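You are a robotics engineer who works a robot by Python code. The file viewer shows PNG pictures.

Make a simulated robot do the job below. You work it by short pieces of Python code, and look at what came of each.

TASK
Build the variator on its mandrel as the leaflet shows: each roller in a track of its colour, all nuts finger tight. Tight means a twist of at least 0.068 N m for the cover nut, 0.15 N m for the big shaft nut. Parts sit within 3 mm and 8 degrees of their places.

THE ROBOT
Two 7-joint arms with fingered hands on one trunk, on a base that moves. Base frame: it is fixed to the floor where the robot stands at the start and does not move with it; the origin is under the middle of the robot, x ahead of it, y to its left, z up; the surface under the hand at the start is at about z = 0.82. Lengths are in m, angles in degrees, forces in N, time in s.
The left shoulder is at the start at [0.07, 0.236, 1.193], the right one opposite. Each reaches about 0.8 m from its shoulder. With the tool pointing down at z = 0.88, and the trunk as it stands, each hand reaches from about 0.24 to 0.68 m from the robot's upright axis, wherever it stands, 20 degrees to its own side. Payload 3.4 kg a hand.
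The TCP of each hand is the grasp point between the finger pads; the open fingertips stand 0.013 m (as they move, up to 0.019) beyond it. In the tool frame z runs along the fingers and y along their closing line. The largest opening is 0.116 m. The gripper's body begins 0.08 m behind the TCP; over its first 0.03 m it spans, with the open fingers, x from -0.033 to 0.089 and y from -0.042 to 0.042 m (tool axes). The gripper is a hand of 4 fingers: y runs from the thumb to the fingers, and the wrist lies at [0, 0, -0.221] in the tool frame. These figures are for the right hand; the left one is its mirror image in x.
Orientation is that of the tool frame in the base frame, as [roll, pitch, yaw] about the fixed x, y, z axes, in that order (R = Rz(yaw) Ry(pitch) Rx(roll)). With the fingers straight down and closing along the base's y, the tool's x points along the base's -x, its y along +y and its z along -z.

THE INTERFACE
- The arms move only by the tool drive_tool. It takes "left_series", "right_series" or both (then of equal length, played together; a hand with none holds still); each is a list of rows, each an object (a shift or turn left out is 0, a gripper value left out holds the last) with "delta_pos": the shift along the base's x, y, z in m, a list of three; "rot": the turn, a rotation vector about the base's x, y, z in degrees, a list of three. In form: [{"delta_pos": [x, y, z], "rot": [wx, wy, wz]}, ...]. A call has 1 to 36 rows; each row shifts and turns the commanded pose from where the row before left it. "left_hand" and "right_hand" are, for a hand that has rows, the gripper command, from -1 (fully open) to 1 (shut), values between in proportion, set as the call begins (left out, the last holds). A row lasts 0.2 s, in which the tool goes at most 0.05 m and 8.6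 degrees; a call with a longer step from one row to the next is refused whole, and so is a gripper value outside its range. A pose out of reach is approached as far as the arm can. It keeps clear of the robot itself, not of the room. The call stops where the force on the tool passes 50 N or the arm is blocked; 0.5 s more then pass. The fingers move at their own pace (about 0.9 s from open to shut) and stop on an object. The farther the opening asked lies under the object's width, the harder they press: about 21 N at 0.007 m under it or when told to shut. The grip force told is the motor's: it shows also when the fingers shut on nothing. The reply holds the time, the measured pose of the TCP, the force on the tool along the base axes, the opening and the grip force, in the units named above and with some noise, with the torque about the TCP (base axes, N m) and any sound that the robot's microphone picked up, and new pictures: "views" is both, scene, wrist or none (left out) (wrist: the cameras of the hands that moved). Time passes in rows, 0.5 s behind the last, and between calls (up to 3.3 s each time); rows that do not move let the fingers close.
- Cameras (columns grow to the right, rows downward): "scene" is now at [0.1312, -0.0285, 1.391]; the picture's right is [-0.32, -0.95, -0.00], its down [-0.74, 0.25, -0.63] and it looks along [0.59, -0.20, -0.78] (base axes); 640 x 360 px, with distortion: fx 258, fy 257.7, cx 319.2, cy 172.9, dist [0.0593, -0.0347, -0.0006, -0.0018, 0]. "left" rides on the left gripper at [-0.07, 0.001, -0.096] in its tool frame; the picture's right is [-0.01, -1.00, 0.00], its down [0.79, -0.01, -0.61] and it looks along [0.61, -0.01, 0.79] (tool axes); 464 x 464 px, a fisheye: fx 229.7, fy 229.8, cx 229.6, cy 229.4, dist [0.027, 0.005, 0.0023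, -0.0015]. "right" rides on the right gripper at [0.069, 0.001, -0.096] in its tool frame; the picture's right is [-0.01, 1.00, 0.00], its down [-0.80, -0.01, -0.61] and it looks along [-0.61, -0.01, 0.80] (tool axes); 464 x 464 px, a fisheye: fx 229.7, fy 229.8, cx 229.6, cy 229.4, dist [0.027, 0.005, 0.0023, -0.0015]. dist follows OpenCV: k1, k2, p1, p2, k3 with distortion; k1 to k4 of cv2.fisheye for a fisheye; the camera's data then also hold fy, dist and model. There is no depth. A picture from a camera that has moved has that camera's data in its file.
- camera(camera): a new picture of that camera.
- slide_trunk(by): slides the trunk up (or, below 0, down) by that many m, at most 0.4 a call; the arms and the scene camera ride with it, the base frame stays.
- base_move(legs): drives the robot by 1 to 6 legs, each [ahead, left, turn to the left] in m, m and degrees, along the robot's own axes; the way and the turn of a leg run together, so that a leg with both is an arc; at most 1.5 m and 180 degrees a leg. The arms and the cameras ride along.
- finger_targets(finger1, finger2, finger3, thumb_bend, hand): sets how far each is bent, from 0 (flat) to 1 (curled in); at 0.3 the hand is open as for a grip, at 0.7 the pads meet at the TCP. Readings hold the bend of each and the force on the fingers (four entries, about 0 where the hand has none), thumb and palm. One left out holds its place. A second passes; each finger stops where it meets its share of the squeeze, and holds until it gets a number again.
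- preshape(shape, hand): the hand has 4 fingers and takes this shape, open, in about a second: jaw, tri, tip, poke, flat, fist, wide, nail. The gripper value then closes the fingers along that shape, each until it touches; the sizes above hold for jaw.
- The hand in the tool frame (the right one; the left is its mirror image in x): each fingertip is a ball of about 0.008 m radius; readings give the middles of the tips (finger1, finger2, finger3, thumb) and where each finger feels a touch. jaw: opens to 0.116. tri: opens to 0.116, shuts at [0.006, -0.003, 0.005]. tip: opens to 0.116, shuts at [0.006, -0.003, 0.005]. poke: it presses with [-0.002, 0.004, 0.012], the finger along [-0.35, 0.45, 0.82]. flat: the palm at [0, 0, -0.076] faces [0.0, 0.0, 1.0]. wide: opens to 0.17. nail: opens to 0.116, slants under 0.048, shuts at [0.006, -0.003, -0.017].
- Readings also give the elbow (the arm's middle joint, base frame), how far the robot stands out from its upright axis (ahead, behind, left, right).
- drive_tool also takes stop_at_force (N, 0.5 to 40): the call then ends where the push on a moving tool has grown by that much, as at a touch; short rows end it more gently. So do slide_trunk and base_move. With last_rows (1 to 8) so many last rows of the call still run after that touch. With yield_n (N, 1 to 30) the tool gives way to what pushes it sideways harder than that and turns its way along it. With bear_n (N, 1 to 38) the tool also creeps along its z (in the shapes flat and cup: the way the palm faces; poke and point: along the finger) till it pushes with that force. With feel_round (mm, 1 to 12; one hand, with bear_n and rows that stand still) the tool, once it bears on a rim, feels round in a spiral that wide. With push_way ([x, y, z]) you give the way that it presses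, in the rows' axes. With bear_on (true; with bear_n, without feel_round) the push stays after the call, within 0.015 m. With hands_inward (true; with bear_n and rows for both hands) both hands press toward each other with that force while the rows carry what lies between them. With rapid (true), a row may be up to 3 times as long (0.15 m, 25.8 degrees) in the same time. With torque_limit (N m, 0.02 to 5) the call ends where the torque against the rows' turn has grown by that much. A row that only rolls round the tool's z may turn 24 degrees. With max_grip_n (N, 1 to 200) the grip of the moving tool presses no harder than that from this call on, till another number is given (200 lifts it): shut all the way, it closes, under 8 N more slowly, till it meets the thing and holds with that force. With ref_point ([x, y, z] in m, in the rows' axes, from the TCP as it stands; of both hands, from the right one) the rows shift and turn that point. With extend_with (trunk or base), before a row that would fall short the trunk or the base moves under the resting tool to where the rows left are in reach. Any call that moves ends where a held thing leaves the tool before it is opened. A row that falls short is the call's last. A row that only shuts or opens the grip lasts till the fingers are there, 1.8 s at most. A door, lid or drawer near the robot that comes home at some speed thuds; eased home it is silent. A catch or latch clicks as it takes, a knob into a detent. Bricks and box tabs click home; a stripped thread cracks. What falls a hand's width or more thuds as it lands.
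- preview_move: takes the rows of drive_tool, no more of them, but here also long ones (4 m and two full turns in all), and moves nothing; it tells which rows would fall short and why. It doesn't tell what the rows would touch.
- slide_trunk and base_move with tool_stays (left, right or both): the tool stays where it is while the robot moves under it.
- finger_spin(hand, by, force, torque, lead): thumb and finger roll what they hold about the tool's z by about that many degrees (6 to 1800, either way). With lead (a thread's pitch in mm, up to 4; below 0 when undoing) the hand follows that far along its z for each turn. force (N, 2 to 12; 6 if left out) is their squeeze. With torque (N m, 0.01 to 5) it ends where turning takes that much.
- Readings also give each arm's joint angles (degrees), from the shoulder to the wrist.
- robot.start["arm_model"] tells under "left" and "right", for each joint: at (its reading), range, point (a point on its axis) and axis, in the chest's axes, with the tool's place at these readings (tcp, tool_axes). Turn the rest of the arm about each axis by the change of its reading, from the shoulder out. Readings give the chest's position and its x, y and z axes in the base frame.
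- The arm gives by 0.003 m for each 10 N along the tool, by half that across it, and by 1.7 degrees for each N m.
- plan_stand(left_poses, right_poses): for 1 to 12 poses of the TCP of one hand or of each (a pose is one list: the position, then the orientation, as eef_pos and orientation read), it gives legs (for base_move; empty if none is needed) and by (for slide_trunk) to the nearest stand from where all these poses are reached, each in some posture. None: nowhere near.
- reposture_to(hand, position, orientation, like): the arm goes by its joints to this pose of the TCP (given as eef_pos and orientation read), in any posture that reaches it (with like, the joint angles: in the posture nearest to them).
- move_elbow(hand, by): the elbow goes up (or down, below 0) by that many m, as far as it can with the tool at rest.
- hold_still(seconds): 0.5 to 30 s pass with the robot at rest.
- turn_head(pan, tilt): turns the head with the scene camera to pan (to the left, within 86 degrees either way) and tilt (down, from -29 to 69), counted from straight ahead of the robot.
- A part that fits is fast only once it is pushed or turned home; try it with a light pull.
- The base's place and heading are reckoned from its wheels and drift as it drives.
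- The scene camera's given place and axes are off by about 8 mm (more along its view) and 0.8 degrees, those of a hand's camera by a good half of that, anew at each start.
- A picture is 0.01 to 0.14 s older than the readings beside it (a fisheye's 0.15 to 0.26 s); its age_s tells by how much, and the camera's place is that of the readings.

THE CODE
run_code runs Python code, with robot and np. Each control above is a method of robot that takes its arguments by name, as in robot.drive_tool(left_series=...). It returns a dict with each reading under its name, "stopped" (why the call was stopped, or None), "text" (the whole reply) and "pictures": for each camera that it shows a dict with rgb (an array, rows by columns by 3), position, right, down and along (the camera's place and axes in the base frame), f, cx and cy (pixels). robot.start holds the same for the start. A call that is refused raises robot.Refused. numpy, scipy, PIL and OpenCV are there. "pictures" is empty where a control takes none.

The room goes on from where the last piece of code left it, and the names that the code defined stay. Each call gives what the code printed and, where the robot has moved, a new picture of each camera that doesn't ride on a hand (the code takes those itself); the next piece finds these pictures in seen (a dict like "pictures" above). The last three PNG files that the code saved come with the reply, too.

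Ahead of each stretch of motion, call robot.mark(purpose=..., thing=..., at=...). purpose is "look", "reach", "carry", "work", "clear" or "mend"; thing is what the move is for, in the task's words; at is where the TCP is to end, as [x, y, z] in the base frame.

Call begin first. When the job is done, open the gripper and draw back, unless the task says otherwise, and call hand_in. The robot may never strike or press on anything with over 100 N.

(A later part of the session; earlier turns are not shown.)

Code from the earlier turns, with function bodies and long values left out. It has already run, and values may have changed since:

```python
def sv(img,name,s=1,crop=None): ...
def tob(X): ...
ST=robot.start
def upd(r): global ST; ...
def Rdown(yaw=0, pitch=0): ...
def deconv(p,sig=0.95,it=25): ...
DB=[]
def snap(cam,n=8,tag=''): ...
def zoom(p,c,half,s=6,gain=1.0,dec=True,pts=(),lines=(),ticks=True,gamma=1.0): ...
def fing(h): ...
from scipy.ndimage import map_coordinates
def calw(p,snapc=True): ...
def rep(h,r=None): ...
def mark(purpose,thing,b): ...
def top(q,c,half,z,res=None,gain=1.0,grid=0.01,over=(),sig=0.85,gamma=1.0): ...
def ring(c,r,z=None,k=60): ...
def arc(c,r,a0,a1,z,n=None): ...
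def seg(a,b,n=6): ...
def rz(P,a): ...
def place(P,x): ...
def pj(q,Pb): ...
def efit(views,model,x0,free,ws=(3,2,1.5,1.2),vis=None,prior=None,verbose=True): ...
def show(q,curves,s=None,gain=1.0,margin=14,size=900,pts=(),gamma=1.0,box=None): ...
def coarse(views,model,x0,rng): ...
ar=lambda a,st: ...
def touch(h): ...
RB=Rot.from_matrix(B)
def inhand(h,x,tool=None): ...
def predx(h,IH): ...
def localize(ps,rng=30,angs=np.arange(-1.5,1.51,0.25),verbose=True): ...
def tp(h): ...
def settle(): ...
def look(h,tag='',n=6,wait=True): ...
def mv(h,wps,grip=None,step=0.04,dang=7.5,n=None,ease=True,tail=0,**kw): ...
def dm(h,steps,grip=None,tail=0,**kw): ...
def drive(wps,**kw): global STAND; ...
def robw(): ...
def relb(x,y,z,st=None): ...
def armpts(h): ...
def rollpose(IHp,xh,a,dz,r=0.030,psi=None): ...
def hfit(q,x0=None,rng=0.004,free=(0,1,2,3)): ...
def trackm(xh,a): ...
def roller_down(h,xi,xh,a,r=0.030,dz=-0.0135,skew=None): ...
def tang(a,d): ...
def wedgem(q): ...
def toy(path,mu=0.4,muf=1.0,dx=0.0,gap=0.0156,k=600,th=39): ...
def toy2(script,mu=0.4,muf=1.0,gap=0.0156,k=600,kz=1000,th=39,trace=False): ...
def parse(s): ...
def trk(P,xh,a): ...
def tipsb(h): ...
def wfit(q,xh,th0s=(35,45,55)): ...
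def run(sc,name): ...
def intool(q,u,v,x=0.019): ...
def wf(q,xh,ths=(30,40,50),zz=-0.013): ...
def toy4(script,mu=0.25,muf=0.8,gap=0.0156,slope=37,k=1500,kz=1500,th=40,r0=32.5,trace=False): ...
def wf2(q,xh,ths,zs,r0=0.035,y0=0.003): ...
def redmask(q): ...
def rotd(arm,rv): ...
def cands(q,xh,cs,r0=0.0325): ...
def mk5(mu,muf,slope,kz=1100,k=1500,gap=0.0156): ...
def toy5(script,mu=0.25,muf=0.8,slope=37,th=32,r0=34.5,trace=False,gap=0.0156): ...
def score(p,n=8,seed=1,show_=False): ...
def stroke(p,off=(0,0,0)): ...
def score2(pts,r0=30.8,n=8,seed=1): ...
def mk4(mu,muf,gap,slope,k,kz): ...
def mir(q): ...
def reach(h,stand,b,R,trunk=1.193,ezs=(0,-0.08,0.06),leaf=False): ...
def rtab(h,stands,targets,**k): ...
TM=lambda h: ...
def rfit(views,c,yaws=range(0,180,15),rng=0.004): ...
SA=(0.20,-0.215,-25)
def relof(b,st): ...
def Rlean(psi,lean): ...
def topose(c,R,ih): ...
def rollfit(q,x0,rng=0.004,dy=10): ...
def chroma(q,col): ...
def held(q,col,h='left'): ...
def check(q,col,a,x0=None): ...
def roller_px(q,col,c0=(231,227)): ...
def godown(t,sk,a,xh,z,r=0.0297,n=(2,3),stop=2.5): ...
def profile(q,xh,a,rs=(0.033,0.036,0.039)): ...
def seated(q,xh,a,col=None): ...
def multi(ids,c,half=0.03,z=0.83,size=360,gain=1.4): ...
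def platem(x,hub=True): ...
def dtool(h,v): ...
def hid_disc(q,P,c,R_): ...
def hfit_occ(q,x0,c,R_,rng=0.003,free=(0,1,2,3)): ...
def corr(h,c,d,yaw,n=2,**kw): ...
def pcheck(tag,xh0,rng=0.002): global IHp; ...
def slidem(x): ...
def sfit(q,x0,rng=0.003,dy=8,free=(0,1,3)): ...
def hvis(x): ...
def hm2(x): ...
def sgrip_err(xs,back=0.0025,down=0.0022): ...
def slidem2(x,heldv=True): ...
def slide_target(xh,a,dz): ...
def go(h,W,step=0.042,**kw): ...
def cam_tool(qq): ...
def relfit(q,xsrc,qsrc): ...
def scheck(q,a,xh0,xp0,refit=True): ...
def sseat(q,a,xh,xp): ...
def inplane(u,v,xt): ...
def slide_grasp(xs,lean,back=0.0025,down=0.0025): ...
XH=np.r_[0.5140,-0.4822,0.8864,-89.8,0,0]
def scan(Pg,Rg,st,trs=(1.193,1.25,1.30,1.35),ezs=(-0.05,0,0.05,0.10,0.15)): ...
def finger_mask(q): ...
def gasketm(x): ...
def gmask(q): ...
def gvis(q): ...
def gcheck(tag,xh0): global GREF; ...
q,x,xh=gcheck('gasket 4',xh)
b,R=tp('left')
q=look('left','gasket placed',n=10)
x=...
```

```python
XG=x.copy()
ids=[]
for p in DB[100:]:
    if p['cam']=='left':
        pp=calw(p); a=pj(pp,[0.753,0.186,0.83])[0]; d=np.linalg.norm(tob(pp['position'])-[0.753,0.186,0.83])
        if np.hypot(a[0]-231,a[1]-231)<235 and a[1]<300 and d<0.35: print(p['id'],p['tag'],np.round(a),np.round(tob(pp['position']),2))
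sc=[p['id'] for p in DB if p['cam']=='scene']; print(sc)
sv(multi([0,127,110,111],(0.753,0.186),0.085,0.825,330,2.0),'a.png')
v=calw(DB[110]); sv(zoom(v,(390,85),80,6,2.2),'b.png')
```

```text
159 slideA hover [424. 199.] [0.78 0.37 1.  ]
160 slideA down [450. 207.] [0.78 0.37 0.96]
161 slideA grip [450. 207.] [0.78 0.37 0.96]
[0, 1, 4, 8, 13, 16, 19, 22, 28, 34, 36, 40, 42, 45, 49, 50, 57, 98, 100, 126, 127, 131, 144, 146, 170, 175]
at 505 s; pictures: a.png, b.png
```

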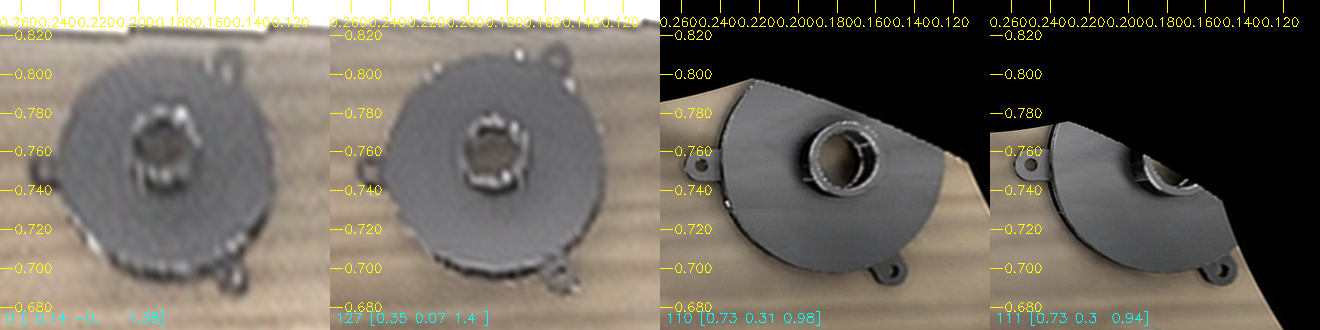

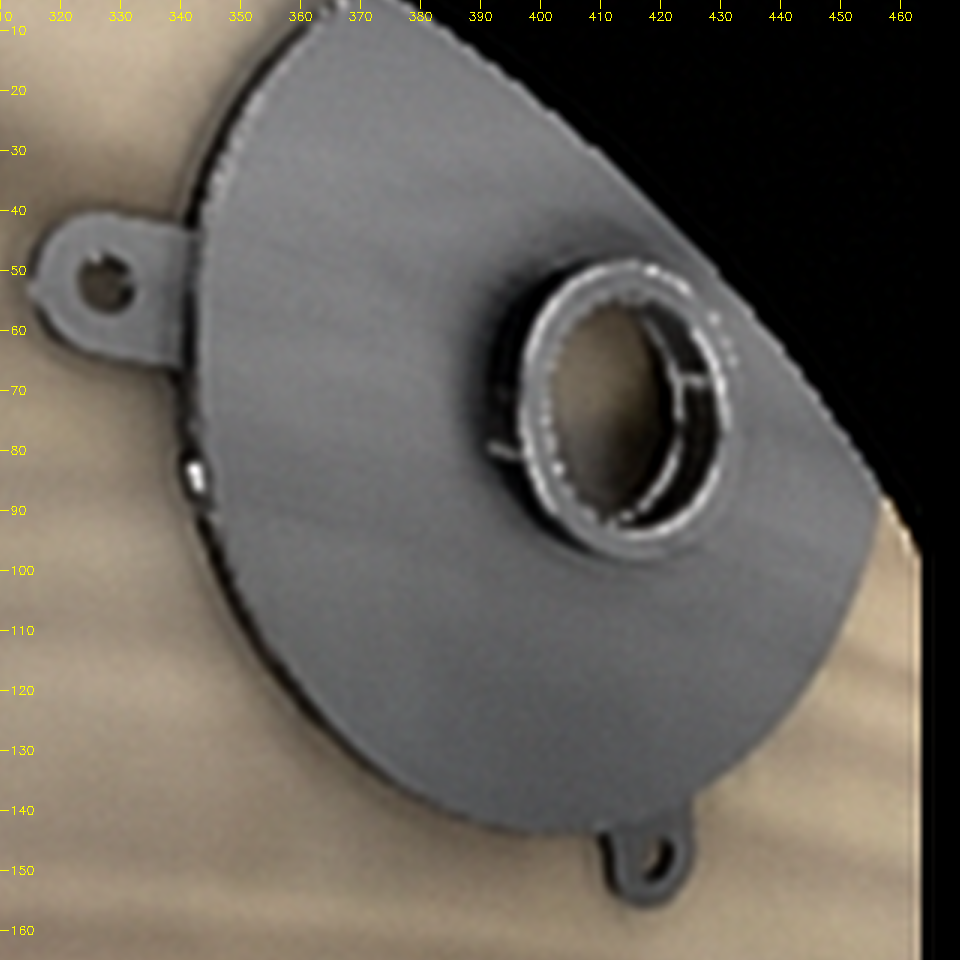

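```python
CP=[0.056,0.065,0.0082,0.0032,0.0175,0.014,0.002,0.012]
def coverm(x,hub=True):
    # origin: level of the eyes' top faces
    ro,re,we,rh,hbo,hbi,zp,zh=x[6:14] if len(x)>6 else CP
    L=[arc((0,0),ro,a+11,a+109,zp,40) for a in (0,120,240)]
    for a in (0,120,240): L+=[rz(np.vstack([seg((0.059,-we,0),(re-0.002,-we,0),4),arc((re,0),we,-90,90,0,14),seg((re-0.002,we,0),(0.059,we,0),4)]),a),rz(arc((re,0),rh,0,360,0,14),a)]
    if hub: L+=[arc((0,0),hbo,0,360,zh,48),arc((0,0),hbi,0,360,zh,40)]
    return [place(P,x) for P in L]
v110,v159=calw(DB[110]),calw(DB[159])
for nm,(a_,b__) in (('eye90',((327.3,52.2),None)),): pass
x0=np.r_[0.7535,0.1855,0.8235,90,0,0,CP]
def rvis(qq,ci,c):
    a=pj(qq,c); return np.hypot(a[:,0]-231,a[:,1]-231)<(255)
ims=[]
x1=coarse([v110],coverm,x0,{0:ar(0.003,0.001),1:ar(0.003,0.001),3:ar(3,1.5)})
x1=efit([v110],coverm,x1,[0,1,3,12,13],ws=(3,2,1.5),vis=rvis)
x2=efit([v110],coverm,x1,[0,1,3,6,8,9,10,11,12,13],ws=(1.5,1.2),vis=rvis)
sv(show(v110,coverm(x2),size=900,gain=2,box=ring(x2,0.06)[20:45]),'a.png')
vs=[calw(DB[i]) for i in (0,127,170,146)]
sv(np.hstack([show(v,coverm(x2),size=330,gain=1.8,margin=4) for v in vs]),'b.png')
```

```text
fit [0.7546, 0.184, 0.8235, 91.1098, 0.0, 0.0, 0.056, 0.065, 0.0082, 0.0032, 0.0175, 0.014, 0.0012, 0.0107] n 188 med px 0.27 sd [0.13, 0.15, 0.14, 0.51, 0.34]
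fit [0.7546, 0.1841, 0.8235, 91.1406, 0.0, 0.0, 0.0558, 0.065, 0.0081, 0.0033, 0.0181, 0.0138, 0.0009, 0.0119] n 181 med px 0.20 sd [0.12, 0.16, 0.13, 0.27, 0.12, 0.17, 0.21, 0.15, 0.82, 0.31]
at 505 s; pictures: a.png, b.png
```

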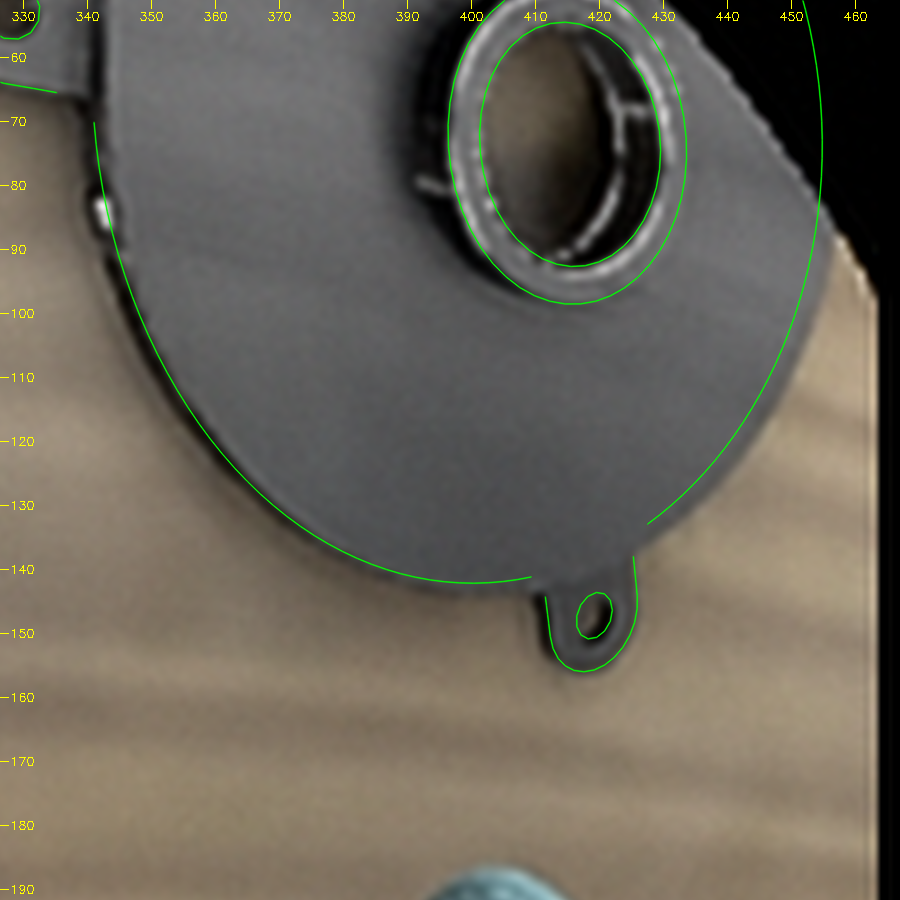

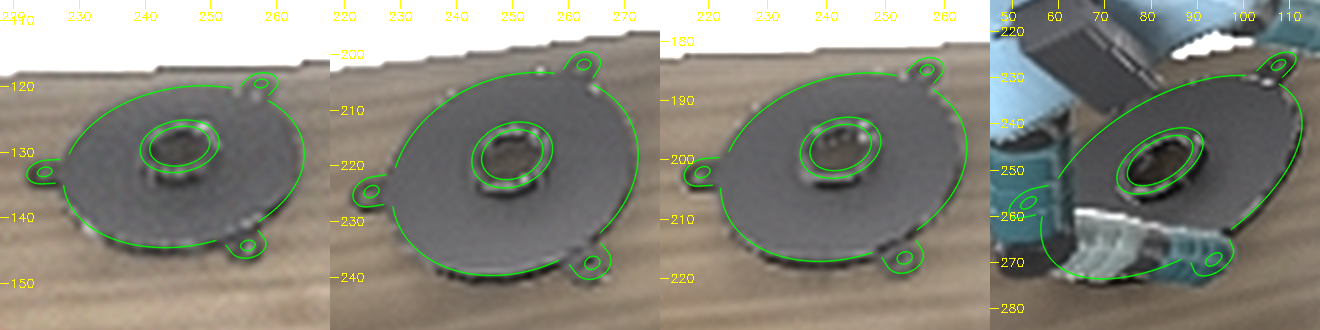

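```python
xc=np.r_[0.7546,0.184,0.8235,91.1,0,0]
Pg=np.r_[xc[:2],0.833]; Rg=Rdown(181.1); print(reach('left',SA,Pg,Rg))
st=robw(); rel=relof(Pg,SA); Ph=relb(rel[0],rel[1],1.0); Rh=Rdown(181.1+st[2]-SA[2]); print(rel,Ph)
b,R=tp('left')
mark('reach','cover',Pg)
r=go('left',[((0.56,-0.47,0.99),Rdown(125)),(Ph,Rh)],step=0.04,dang=8.3)
if r and not r['stopped']:
    r=drive([(0.095,-0.67,-18),(0.095,-0.42,-22),SA])
    settle(); s1=snap('scene',4); s2=snap('left',6,'cover high'); localize([s1,s2]); rep('left'); fing('left')
    q=calw(s2); sv(s2['rgb'],'a.png',2); sv(top(q,xc,0.08,0.8235,gain=2.0),'b.png')
```

```text
(np.float64(29.484311348528557), array([-24.5214, 108.9952, -23.6542,  83.9686, -59.337 ,  46.4423,  97.7309]), 1, 0.06)
[0.334 0.596] [ 0.6762 -0.4453  1.    ]
preview left : every row is in reach
left t=508.7 at [ 0.6762 -0.4453  1.    ] yaw -169.2 tilt [ 0. -0.] F [ 0.4 -0.9 -0.1] M [ 0.02 -0.04  0.02] w 0.1180 g 0.1 j [ 96 102 -91  90 -92  96 104]
  >> stops so far: 1
legs [[-0.172, 0.222, -2.663], [-0.086, 0.235, -4.0], [0.015, 0.23, -3.0]] now [  0.1994  -0.2067 -25.0374] stand 11 STOP None
  >> stops so far: 1
coarse [ 0.9401 -0.004  -0.011   0.    ]
stand 11 fine [ 0.46 -0.17 -0.09  1.04] n 51630 resid 0.28 OFF mm/deg [ -2.6 -10.8] -1.63
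left t=514.5 at [0.753  0.1899 1.0007] yaw -178.8 tilt [ 0.2 -0. ] F [ 0.4  0.7 -1. ] M [-0.01  0.01 -0.02] w 0.1180 g 0.0 j [ 97 102 -91  90 -91  96 104]
left wide w 0.118 bend [0.28, 0.28, 0.27, 0.28] tips [[-0.0185, 0.0678, 0.0031], [0.019, 0.0676, 0.0042], [0.0192, -0.0696, 0.0046], [-0.0184, -0.0681, 0.0035]] ff [0.0, 0.0, 0.0, 0.1, 0.0, 0.1]
at 514 s; pictures: scene, a.png, b.png
```

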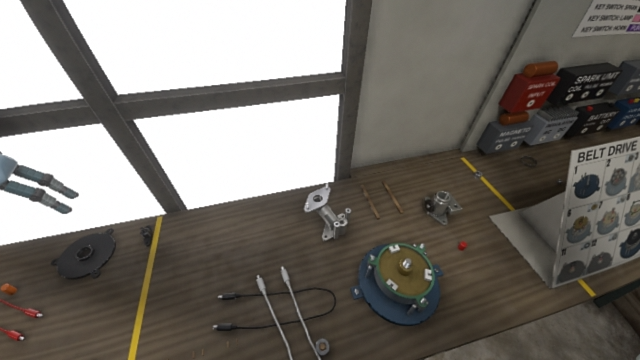

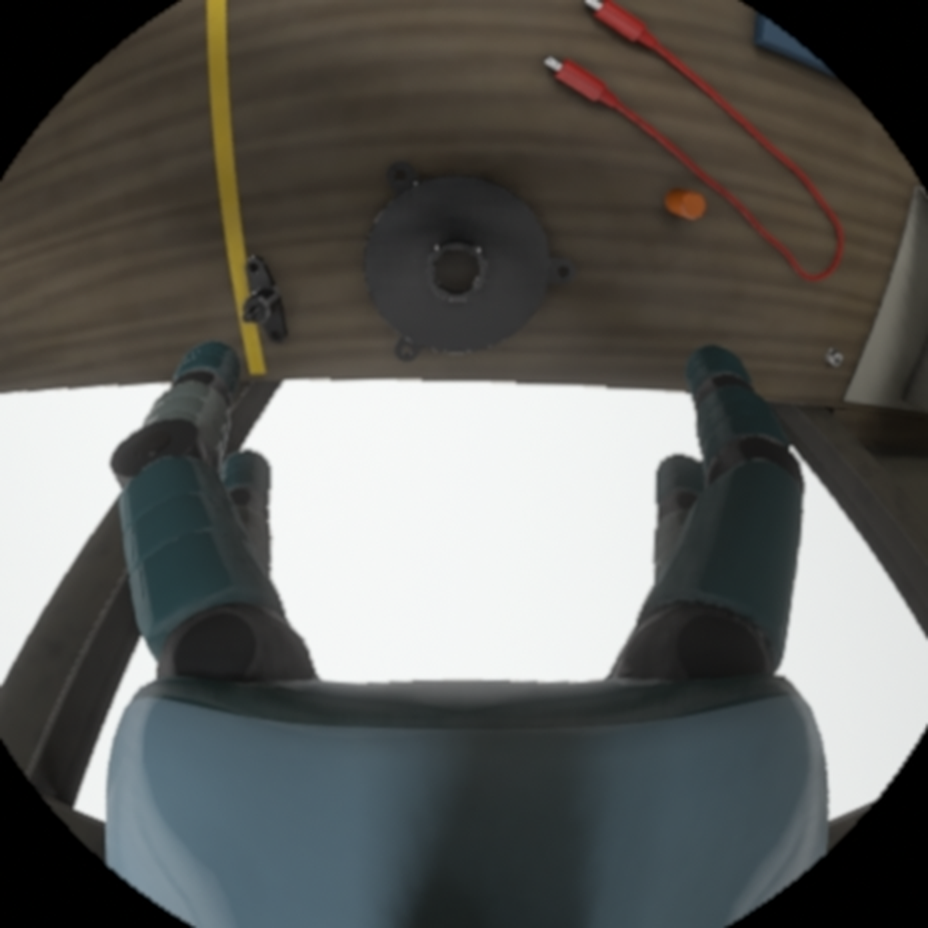

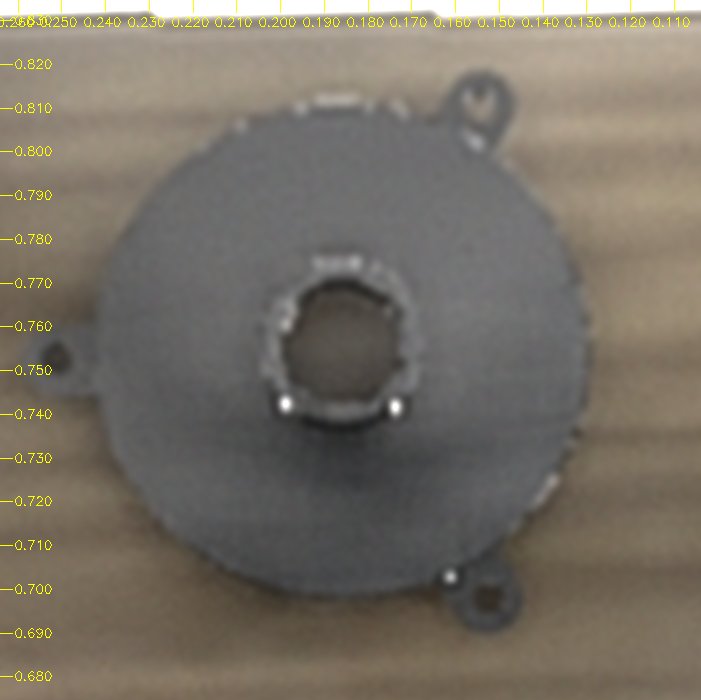

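```python
CP=[0.056,0.065,0.0081,0.0033,0.0178,0.0138,0.0025,0.0119]
xc=efit([q],coverm,np.r_[0.754,0.186,0.8235,91,0,0],[0,1,3],ws=(2,1.5,1.2))
Pg=np.r_[xc[:2],0.833]; Rg=Rdown(xc[3]+90)
r=mv('left',[(Pg+[0,0,0.022],Rg)],step=0.04)
q=look('left','cover hover',n=12)
xc=efit([q],coverm,coarse([q],coverm,xc,{0:ar(0.003,0.001),1:ar(0.003,0.001)}),[0,1,3],ws=(2,1.5,1.2))
xc2=efit([q],coverm,np.r_[xc,CP],[0,1,2,3,8,9,10,11,12,13],ws=(1.5,1.2))
print(np.round(inhand('left',xc2)[0]*1e3,1)); rep('left')
sv(show(q,coverm(xc2),size=900,gain=2.0),'a.png'); sv(show(q,[],box=ring(xc,0.074),size=900,gain=2.0),'b.png')
```

```text
fit [0.7538, 0.186, 0.8235, 90.9548, 0.0, 0.0] n 289 med px 0.17 sd [0.16, 0.19, 0.22]
left t=516.0 at [0.7538 0.186  0.855 ] yaw -179.0 tilt [ 0. -0.] F [-1.2 -0.1 -1. ] M [ 0.04  0.04 -0.04] w 0.1180 g 0.0 j [  84   97 -105   86  -87   68  104]
  >> stops so far: 1
fit [0.7536, 0.1856, 0.8235, 90.9532, 0.0, 0.0] n 275 med px 0.25 sd [0.08, 0.12, 0.11]
fit [0.7536, 0.1857, 0.8236, 90.9352, 0.0, 0.0, 0.056, 0.065, 0.0081, 0.0034, 0.0184, 0.0137, 0.0031, 0.0114] n 281 med px 0.15 sd [0.09, 0.1, 0.32, 0.12, 0.13, 0.19, 0.14, 0.12, 0.43, 0.38]
[-1.6 -1.3 31.8]
left t=516.5 at [0.7552 0.1845 0.8554] yaw -178.9 tilt [ 0.1 -0. ] F [ 0.6 -0.3 -0.4] M [0.02 0.01 0.02] w 0.1180 g 0.1 j [  84   97 -105   86  -88   68  104]
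at 516 s; pictures: scene, a.png, b.png
```

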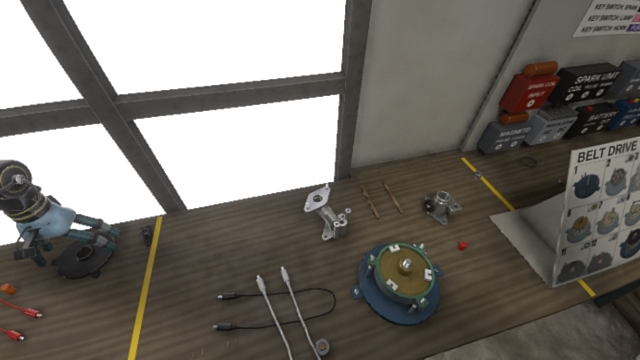

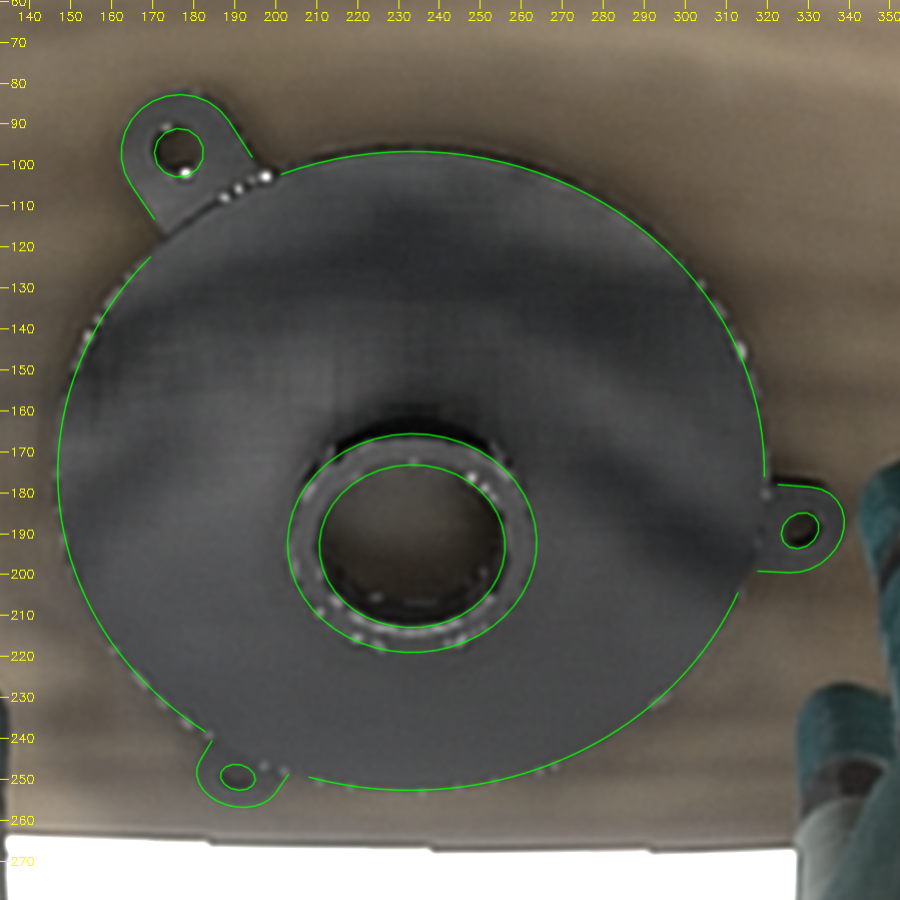

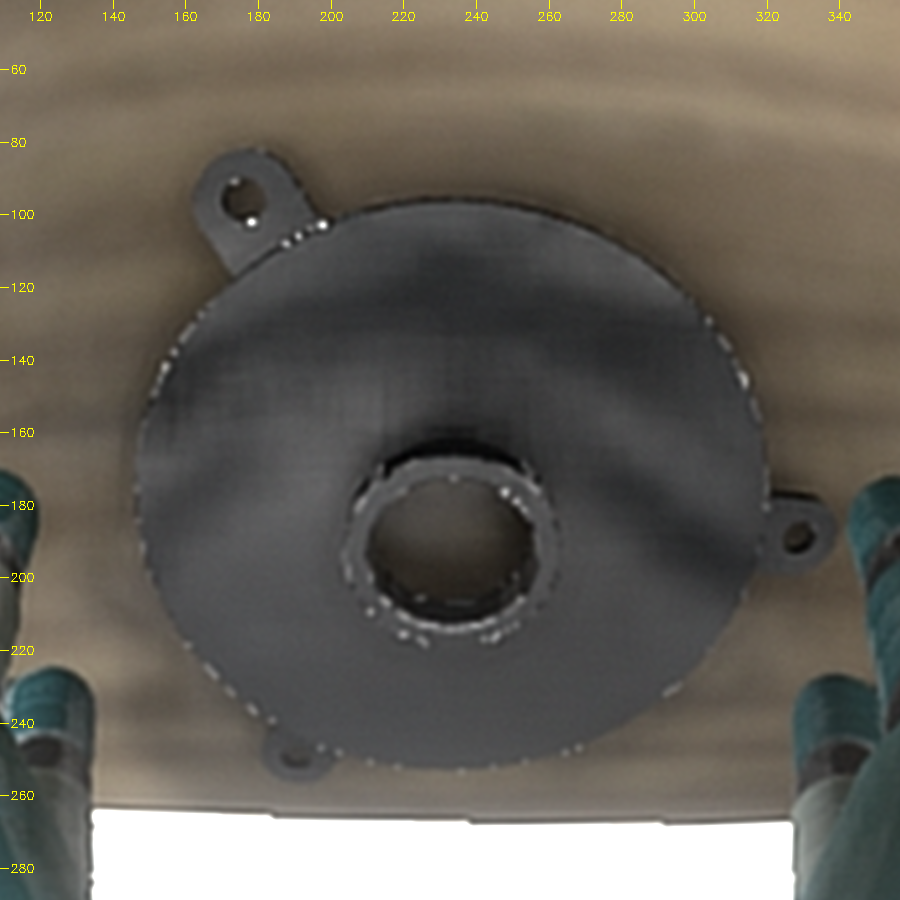

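```python
CP=[0.056,0.065,0.0081,0.0034,0.0180,0.0137,0.0031,0.0114]
ih=inhand('left',xc2)[0]
r=dm('left',[(dtool('left',[ih[0]*0.6,ih[1]*0.6,0.012]),0,2),([0,0,-0.008],0,2),([0,0,-0.006],0,5)],stop_at_force=2.0)
q=look('left','cover down',n=12); fing('left'); touch('left')
xc=efit([q],coverm,xc2[:6],[0,1,2,3],ws=(2,1.5,1.2)); ih=inhand('left',xc)[0]; print(np.round(ih*1e3,1)); print(np.round(tipsb('left'),4)); rep('left')
sv(show(q,coverm(xc),size=900,gain=2.0,margin=25),'a.png')
```

```text
left t=518.9 at [0.7529 0.1863 0.8321] yaw -178.8 tilt [0.1 0. ] F [-0.   0.9  0.4] M [-0.01  0.01 -0.02] w 0.1180 g 0.1 j [  81   95 -108   84  -86   63  104] STOP: stopped in row 9 (left hand): the force on the tool changed by as much as was asked; the commanded pose now lies on the row's line, as far along as the tool got
  >> stops so far: 1
left wide w 0.1181 bend [0.27, 0.28, 0.28, 0.28] tips [[-0.0191, 0.0686, 0.0028], [0.0185, 0.0682, 0.0029], [0.0196, -0.0682, 0.0038], [-0.0177, -0.0688, 0.004]] ff [0.2, 0.0, 0.1, 0.0, 0.3, 0.0]
touch None meanF [-0.32 -0.31  0.53]
fit [0.7536, 0.1857, 0.824, 90.9398, 0.0, 0.0] n 278 med px 0.21 sd [0.09, 0.09, 0.18, 0.1]
[0.6 0.6 8. ]
[[0.7352 0.1173 0.8292]
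 [0.7728 0.1185 0.8292]
 [0.7712 0.2549 0.8283]
 [0.7339 0.2547 0.828 ]]
left t=519.4 at [0.7529 0.1863 0.8321] yaw -178.8 tilt [0.1 0. ] F [ 0.6 -0.3 -0.2] M [ 0.   -0.04 -0.03] w 0.1181 g 0.0 j [  81   95 -108   84  -86   63  104]
at 519 s; pictures: scene, a.png
```

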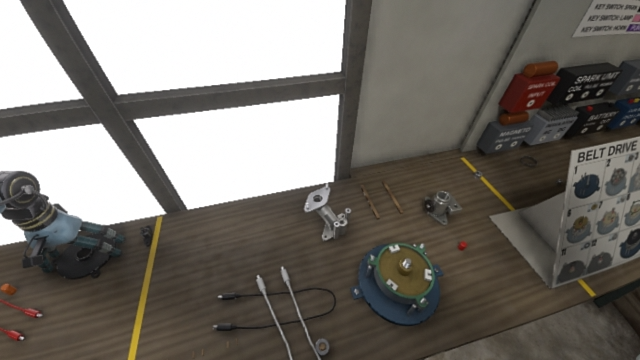

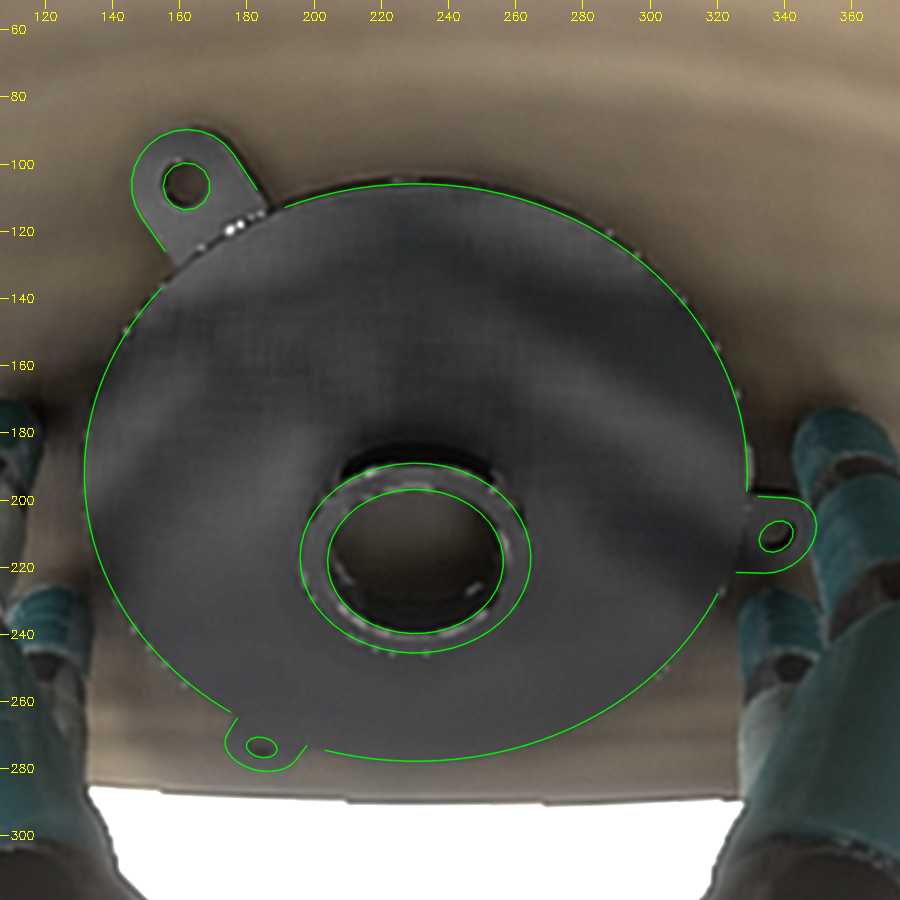

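```python
r=dm('left',[([0,0,0],0,5)],grip=-0.08,max_grip_n=4); settle(); fing('left'); touch('left')
IHc=inhand('left',xc)
ff=ST['left_finger forces']
if min(ff[0],ff[1],ff[2],ff[4])>1.5:
    mark('carry','cover',[0.513,-0.482,0.90])
    r=dm('left',[([0,0,0.006],0,3),([0,0,0.010],0,2)])
    q=look('left','cover lifted',n=12); fing('left'); touch('left')
    x=efit([q],coverm,coarse([q],coverm,predx('left',IHc),{0:ar(0.002,0.001),1:ar(0.002,0.001)}),[0,1,2,3,4,5],ws=(2,1.5,1.2)); IHc=inhand('left',x); print(np.round(IHc[0]*1e3,1))
    sv(show(q,coverm(x),size=900,gain=2.0,margin=25),'a.png')
```

```text
left t=520.5 at [0.7529 0.1863 0.8321] yaw -178.8 tilt [0.1 0. ] F [0.9 0.4 3.3] M [-0.05 -0.03 -0.03] w 0.0971 g 3.8 j [  81   95 -108   84  -86   64  104]
  >> stops so far: 1
left wide w 0.0975 bend [0.36, 0.36, 0.36, 0.37] tips [[-0.0188, 0.058, 0.0048], [0.0189, 0.0579, 0.004], [0.019, -0.0577, 0.0045], [-0.0194, -0.0567, 0.0039]] ff [3.4, 3.9, 3.2, 0.1, 4.3, 0.0]
touch [[-0.0176, 0.0532, 0.0072], [0.0167, 0.0526, 0.0072], [0.0168, -0.0529, 0.0069], [-0.0167, -0.0522, 0.0065]] meanF [-0.14  0.43  3.16]
left t=522.6 at [0.7523 0.1869 0.8441] yaw -178.8 tilt [ 0.1 -0. ] F [-0.   0.8  0.3] M [-0.01  0.02  0.01] w 0.0935 g 0.0 j [  81   96 -106   85  -87   66  104] STOP: stopped in row 5 (left hand): the held thing left the tool; the commanded pose is now the measured one
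  >> stops so far: 1
left wide w 0.0933 bend [0.38, 0.39, 0.38, 0.38] tips [[-0.0198, 0.0541, 0.0051], [0.0197, 0.0531, 0.0052], [0.019, -0.0544, 0.0053], [-0.0192, -0.0541, 0.0055]] ff [0.1, 0.0, 0.0, 0.0, 0.0, 0.0]
touch None meanF [ 0.09 -0.04  0.18]
fit [0.7526, 0.1879, 0.8358, 90.9653, 0.7789, -2.1863] n 154 med px 0.23 sd [0.18, 0.19, 0.41, 0.19, 0.59, 0.42]
[ 0.4 -1.1  8.3]
at 523 s; pictures: scene, a.png
```

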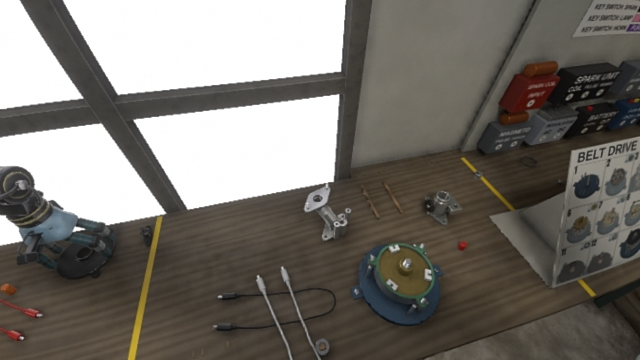

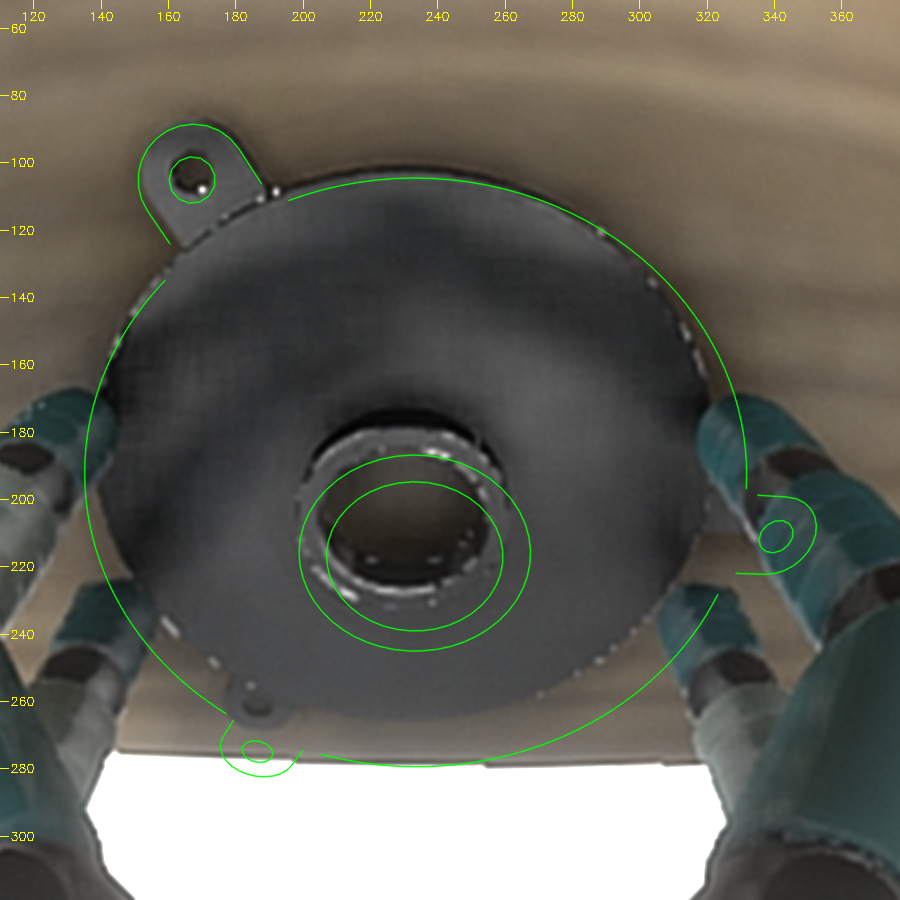

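```python
xc=efit([q],coverm,coarse([q],coverm,np.r_[0.7536,0.1857,0.8238,90.94,0,0],{0:ar(0.003,0.001),1:ar(0.003,0.001)}),[0,1,2,3],ws=(2,1.5,1.2))
Rg=tp('left')[1]; Pg=topose([xc[0],xc[1],0.8345],Rg,[0.019,0,0.0055])
mark('mend','cover',Pg)
r=upd(robot.finger_targets(hand='left',finger1=0.0,thumb_bend=0.0,finger2=0.535,finger3=0.535))
r=mv('left',[(Pg+[0,0,0.004],Rg)],step=0.02)
q=look('left','cover hub hover',n=12); fing('left')
xc=efit([q],coverm,xc,[0,1,2,3],ws=(2,1.5,1.2)); ih=inhand('left',xc)[0]; print(np.round(ih*1e3,1))
sv(show(q,coverm(xc),size=900,gain=2.0,margin=25),'a.png'); sv(zoom(q,(231,228),50,9,2.2),'b.png')
```

```text
fit [0.7528, 0.1858, 0.8239, 91.1119, 0.0, 0.0] n 262 med px 0.17 sd [0.09, 0.09, 0.19, 0.11]
left t=525.6 at [0.7338 0.1854 0.844 ] yaw -178.8 tilt [ 0.1 -0. ] F [0.9 0.8 0.5] M [ 0.   -0.01 -0.02] w 0.1399 g 0.0 j [  80  100 -106   90  -88   65  106]
  >> stops so far: 1
left fingers w 0.147 bend [0.18, 0.52, 0.51, 0.24] tips [[-0.0187, 0.0771, -0.0021], [0.0187, 0.0342, 0.0049], [0.0194, -0.0348, 0.0057], [-0.0188, -0.085, -0.0057]] ff [0.0, 0.0, 0.0, 0.0, 0.0, 0.0]
fit [0.7524, 0.1856, 0.8253, 91.3775, 0.0, 0.0] n 276 med px 0.21 sd [0.15, 0.1, 0.22, 0.11]
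[18.8  0.8 18.2]
at 526 s; pictures: scene, a.png, b.png
```

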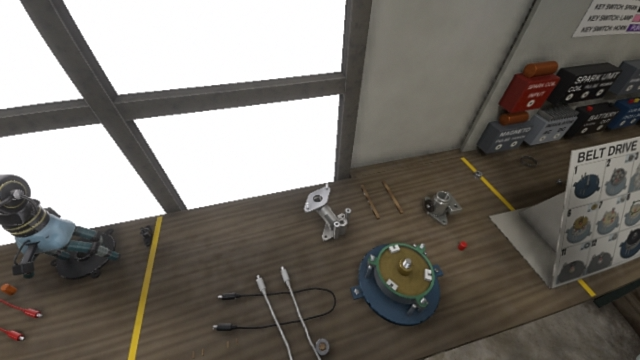

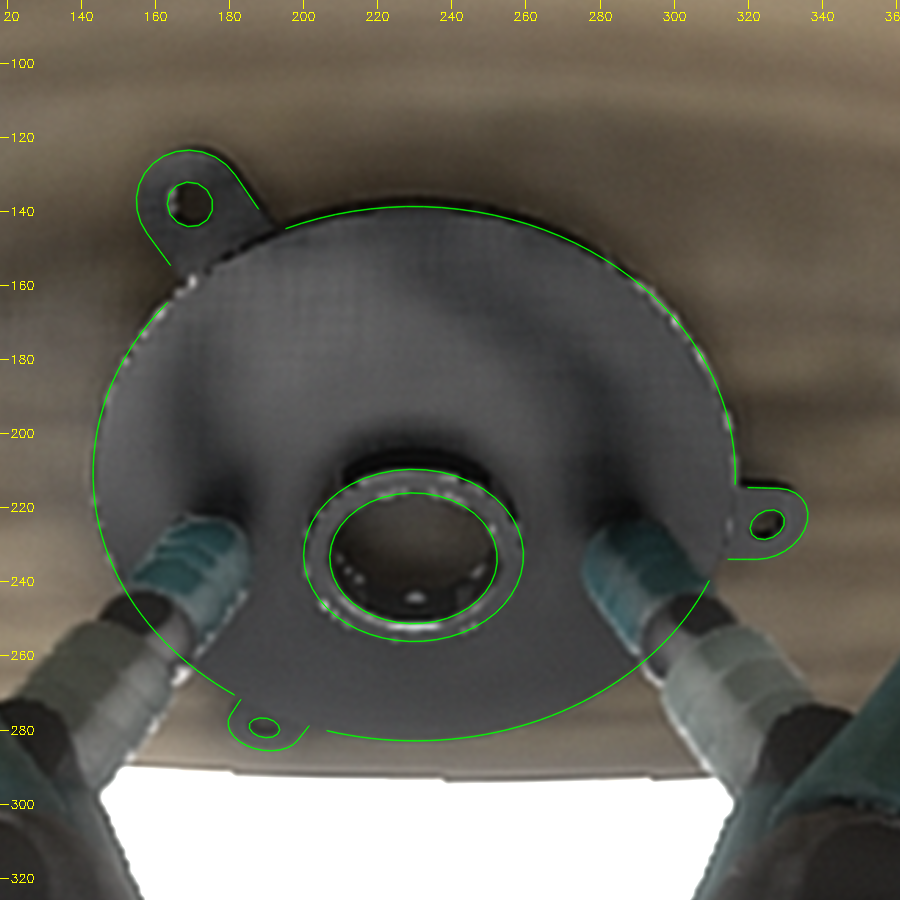

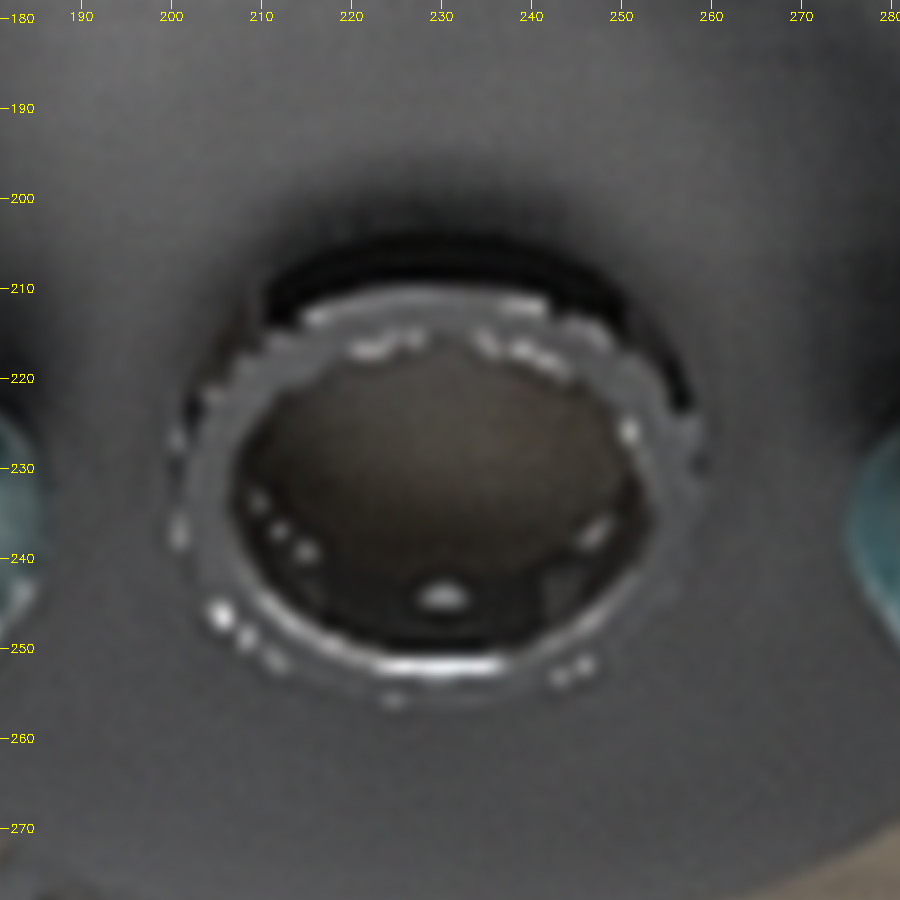

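```python
def colprof(q,x0,y0,y1):
    d=deconv(q,0.85,12)['rgbf']; ys=np.arange(y0,y1,0.5); return ys,np.array([map_coordinates(d.mean(2),[[y]*5,[x0+k for k in range(-2,3)]],order=3).mean() for y in ys])
ys,pr=colprof(q,229.6,198,222); print(list(zip(ys,np.round(pr).astype(int))))
b,R=tp('left'); dirc=-(RB*R).apply([1,0,0]); dirc[2]=0
for r_,dz in ((0.018,0.003),(0.018,0.004),(0.018,0.005),(0.018,0.006),(0.018,0.0114),(0.0137,0.0114),(0.056,0.0031),(0.056,-0.003),(-0.056,0.0031),(-0.018,0.0114),(-0.0137,0.0114),(-0.0137,0.0)):
    print(r_,dz,np.round(pj(q,xc[:3]+dirc*r_+[0,0,dz])[0],1))
ys,pr=colprof(q,229.6,130,145); print(list(zip(ys,np.round(pr).astype(int))))
ys,pr=colprof(q,229.6,236,260); print(list(zip(ys,np.round(pr).astype(int))))
v=calw(DB[159]); sv(zoom(v,(405,200),55,8,2.2),'a.png')
v=calw(DB[160]); sv(zoom(v,(415,200),50,9,2.2),'b.png')
```

```text
[(np.float64(198.0), np.int64(29)), (np.float64(198.5), np.int64(27)), (np.float64(199.0), np.int64(25)), (np.float64(199.5), np.int64(23)), (np.float64(200.0), np.int64(21)), (np.float64(200.5), np.int64(19)), (np.float64(201.0), np.int64(18)), (np.float64(201.5), np.int64(16)), (np.float64(202.0), np.int64(15)), (np.float64(202.5), np.int64(15)), (np.float64(203.0), np.int64(13)), (np.float64(203.5), np.int64(11)), (np.float64(204.0), np.int64(9)), (np.float64(204.5), np.int64(7)), (np.float64(205.0), np.int64(6)), (np.float64(205.5), np.int64(7)), (np.float64(206.0), np.int64(8)), (np.float64(206.5), np.int64(8)), (np.float64(207.0), np.int64(7)), (np.float64(207.5), np.int64(5)), (np.float64(208.0), np.int64(3)), (np.float64(208.5), np.int64(4)), (np.float64(209.0), np.int64(10)), (np.float64(209.5), np.int64(21)), (np.float64(210.0), np.int64(34)), (np.float64(210.5), np.int64(44)), (np.float64(211.0), np.int64(49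)), (np.float64(211.5), np.int64(48)), (np.float64(212.0), np.int64(44)), (np.float64(212.5), np.int64(42)), (np.float64(213.0), np.int64(41)), (np.float64(213.5), np.int64(41)), (np.float64(214.0), np.int64(42)), (np.float64(214.5), np.int64(41)), (np.float64(215.0), np.int64(40)), (np.float64(215.5), np.int64(38)), (np.float64(216.0), np.int64(36)), (np.float64(216.5), np.int64(34)), (np.float64(217.0), np.int64(33)), (np.float64(217.5), np.int64(33)), (np.float64(218.0), np.int64(33)), (np.float64(218.5), np.int64(33)), (np.float64(219.0), np.int64(33)), (np.float64(219.5), np.int64(33)), (np.float64(220.0), np.int64(33)), (np.float64(220.5), np.int64(32)), (np.float64(221.0), np.int64(32)), (np.float64(221.5), np.int64(32))]
0.018 0.003 [230. 202.]
0.018 0.004 [230.  202.8]
0.018 0.005 [230.  203.7]
0.018 0.006 [230.  204.6]
0.018 0.0114 [229.9 209.6]
0.0137 0.0114 [229.9 216. ]
0.056 0.0031 [230.7 138.7]
0.056 -0.003 [230.7 135.8]
-0.056 0.0031 [229.1 282.9]
-0.018 0.0114 [229.4 256.1]
-0.0137 0.0114 [229.5 251.3]
-0.0137 0.0 [229.5 239.9]
[(np.float64(130.0), np.int64(26)), (np.float64(130.5), np.int64(26)), (np.float64(131.0), np.int64(26)), (np.float64(131.5), np.int64(25)), (np.float64(132.0), np.int64(24)), (np.float64(132.5), np.int64(23)), (np.float64(133.0), np.int64(23)), (np.float64(133.5), np.int64(24)), (np.float64(134.0), np.int64(25)), (np.float64(134.5), np.int64(26)), (np.float64(135.0), np.int64(25)), (np.float64(135.5), np.int64(20)), (np.float64(136.0), np.int64(14)), (np.float64(136.5), np.int64(9)), (np.float64(137.0), np.int64(7)), (np.float64(137.5), np.int64(7)), (np.float64(138.0), np.int64(10)), (np.float64(138.5), np.int64(13)), (np.float64(139.0), np.int64(17)), (np.float64(139.5), np.int64(20)), (np.float64(140.0), np.int64(23)), (np.float64(140.5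), np.int64(25)), (np.float64(141.0), np.int64(26)), (np.float64(141.5), np.int64(27)), (np.float64(142.0), np.int64(28)), (np.float64(142.5), np.int64(29)), (np.float64(143.0), np.int64(30)), (np.float64(143.5), np.int64(29)), (np.float64(144.0), np.int64(29)), (np.float64(144.5), np.int64(29))]
[(np.float64(236.0), np.int64(17)), (np.float64(236.5), np.int64(17)), (np.float64(237.0), np.int64(16)), (np.float64(237.5), np.int64(15)), (np.float64(238.0), np.int64(15)), (np.float64(238.5), np.int64(15)), (np.float64(239.0), np.int64(15)), (np.float64(239.5), np.int64(16)), (np.float64(240.0), np.int64(16)), (np.float64(240.5), np.int64(15)), (np.float64(241.0), np.int64(14)), (np.float64(241.5), np.int64(13)), (np.float64(242.0), np.int64(15)), (np.float64(242.5), np.int64(19)), (np.float64(243.0), np.int64(28)), (np.float64(243.5), np.int64(39)), (np.float64(244.0), np.int64(47)), (np.float64(244.5), np.int64(47)), (np.float64(245.0), np.int64(40)), (np.float64(245.5), np.int64(28)), (np.float64(246.0), np.int64(18)), (np.float64(246.5), np.int64(12)), (np.float64(247.0), np.int64(12)), (np.float64(247.5), np.int64(14)), (np.float64(248.0), np.int64(16)), (np.float64(248.5), np.int64(14)), (np.float64(249.0), np.int64(11)), (np.float64(249.5), np.int64(9)), (np.float64(250.0), np.int64(14)), (np.float64(250.5), np.int64(29)), (np.float64(251.0), np.int64(55)), (np.float64(251.5), np.int64(86)), (np.float64(252.0), np.int64(103)), (np.float64(252.5), np.int64(95)), (np.float64(253.0), np.int64(72)), (np.float64(253.5), np.int64(53)), (np.float64(254.0), np.int64(41)), (np.float64(254.5), np.int64(36)), (np.float64(255.0), np.int64(36)), (np.float64(255.5), np.int64(37)), (np.float64(256.0), np.int64(37)), (np.float64(256.5), np.int64(35)), (np.float64(257.0), np.int64(33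)), (np.float64(257.5), np.int64(32)), (np.float64(258.0), np.int64(32)), (np.float64(258.5), np.int64(33)), (np.float64(259.0), np.int64(33)), (np.float64(259.5), np.int64(33))]
at 526 s; pictures: a.png, b.png
```

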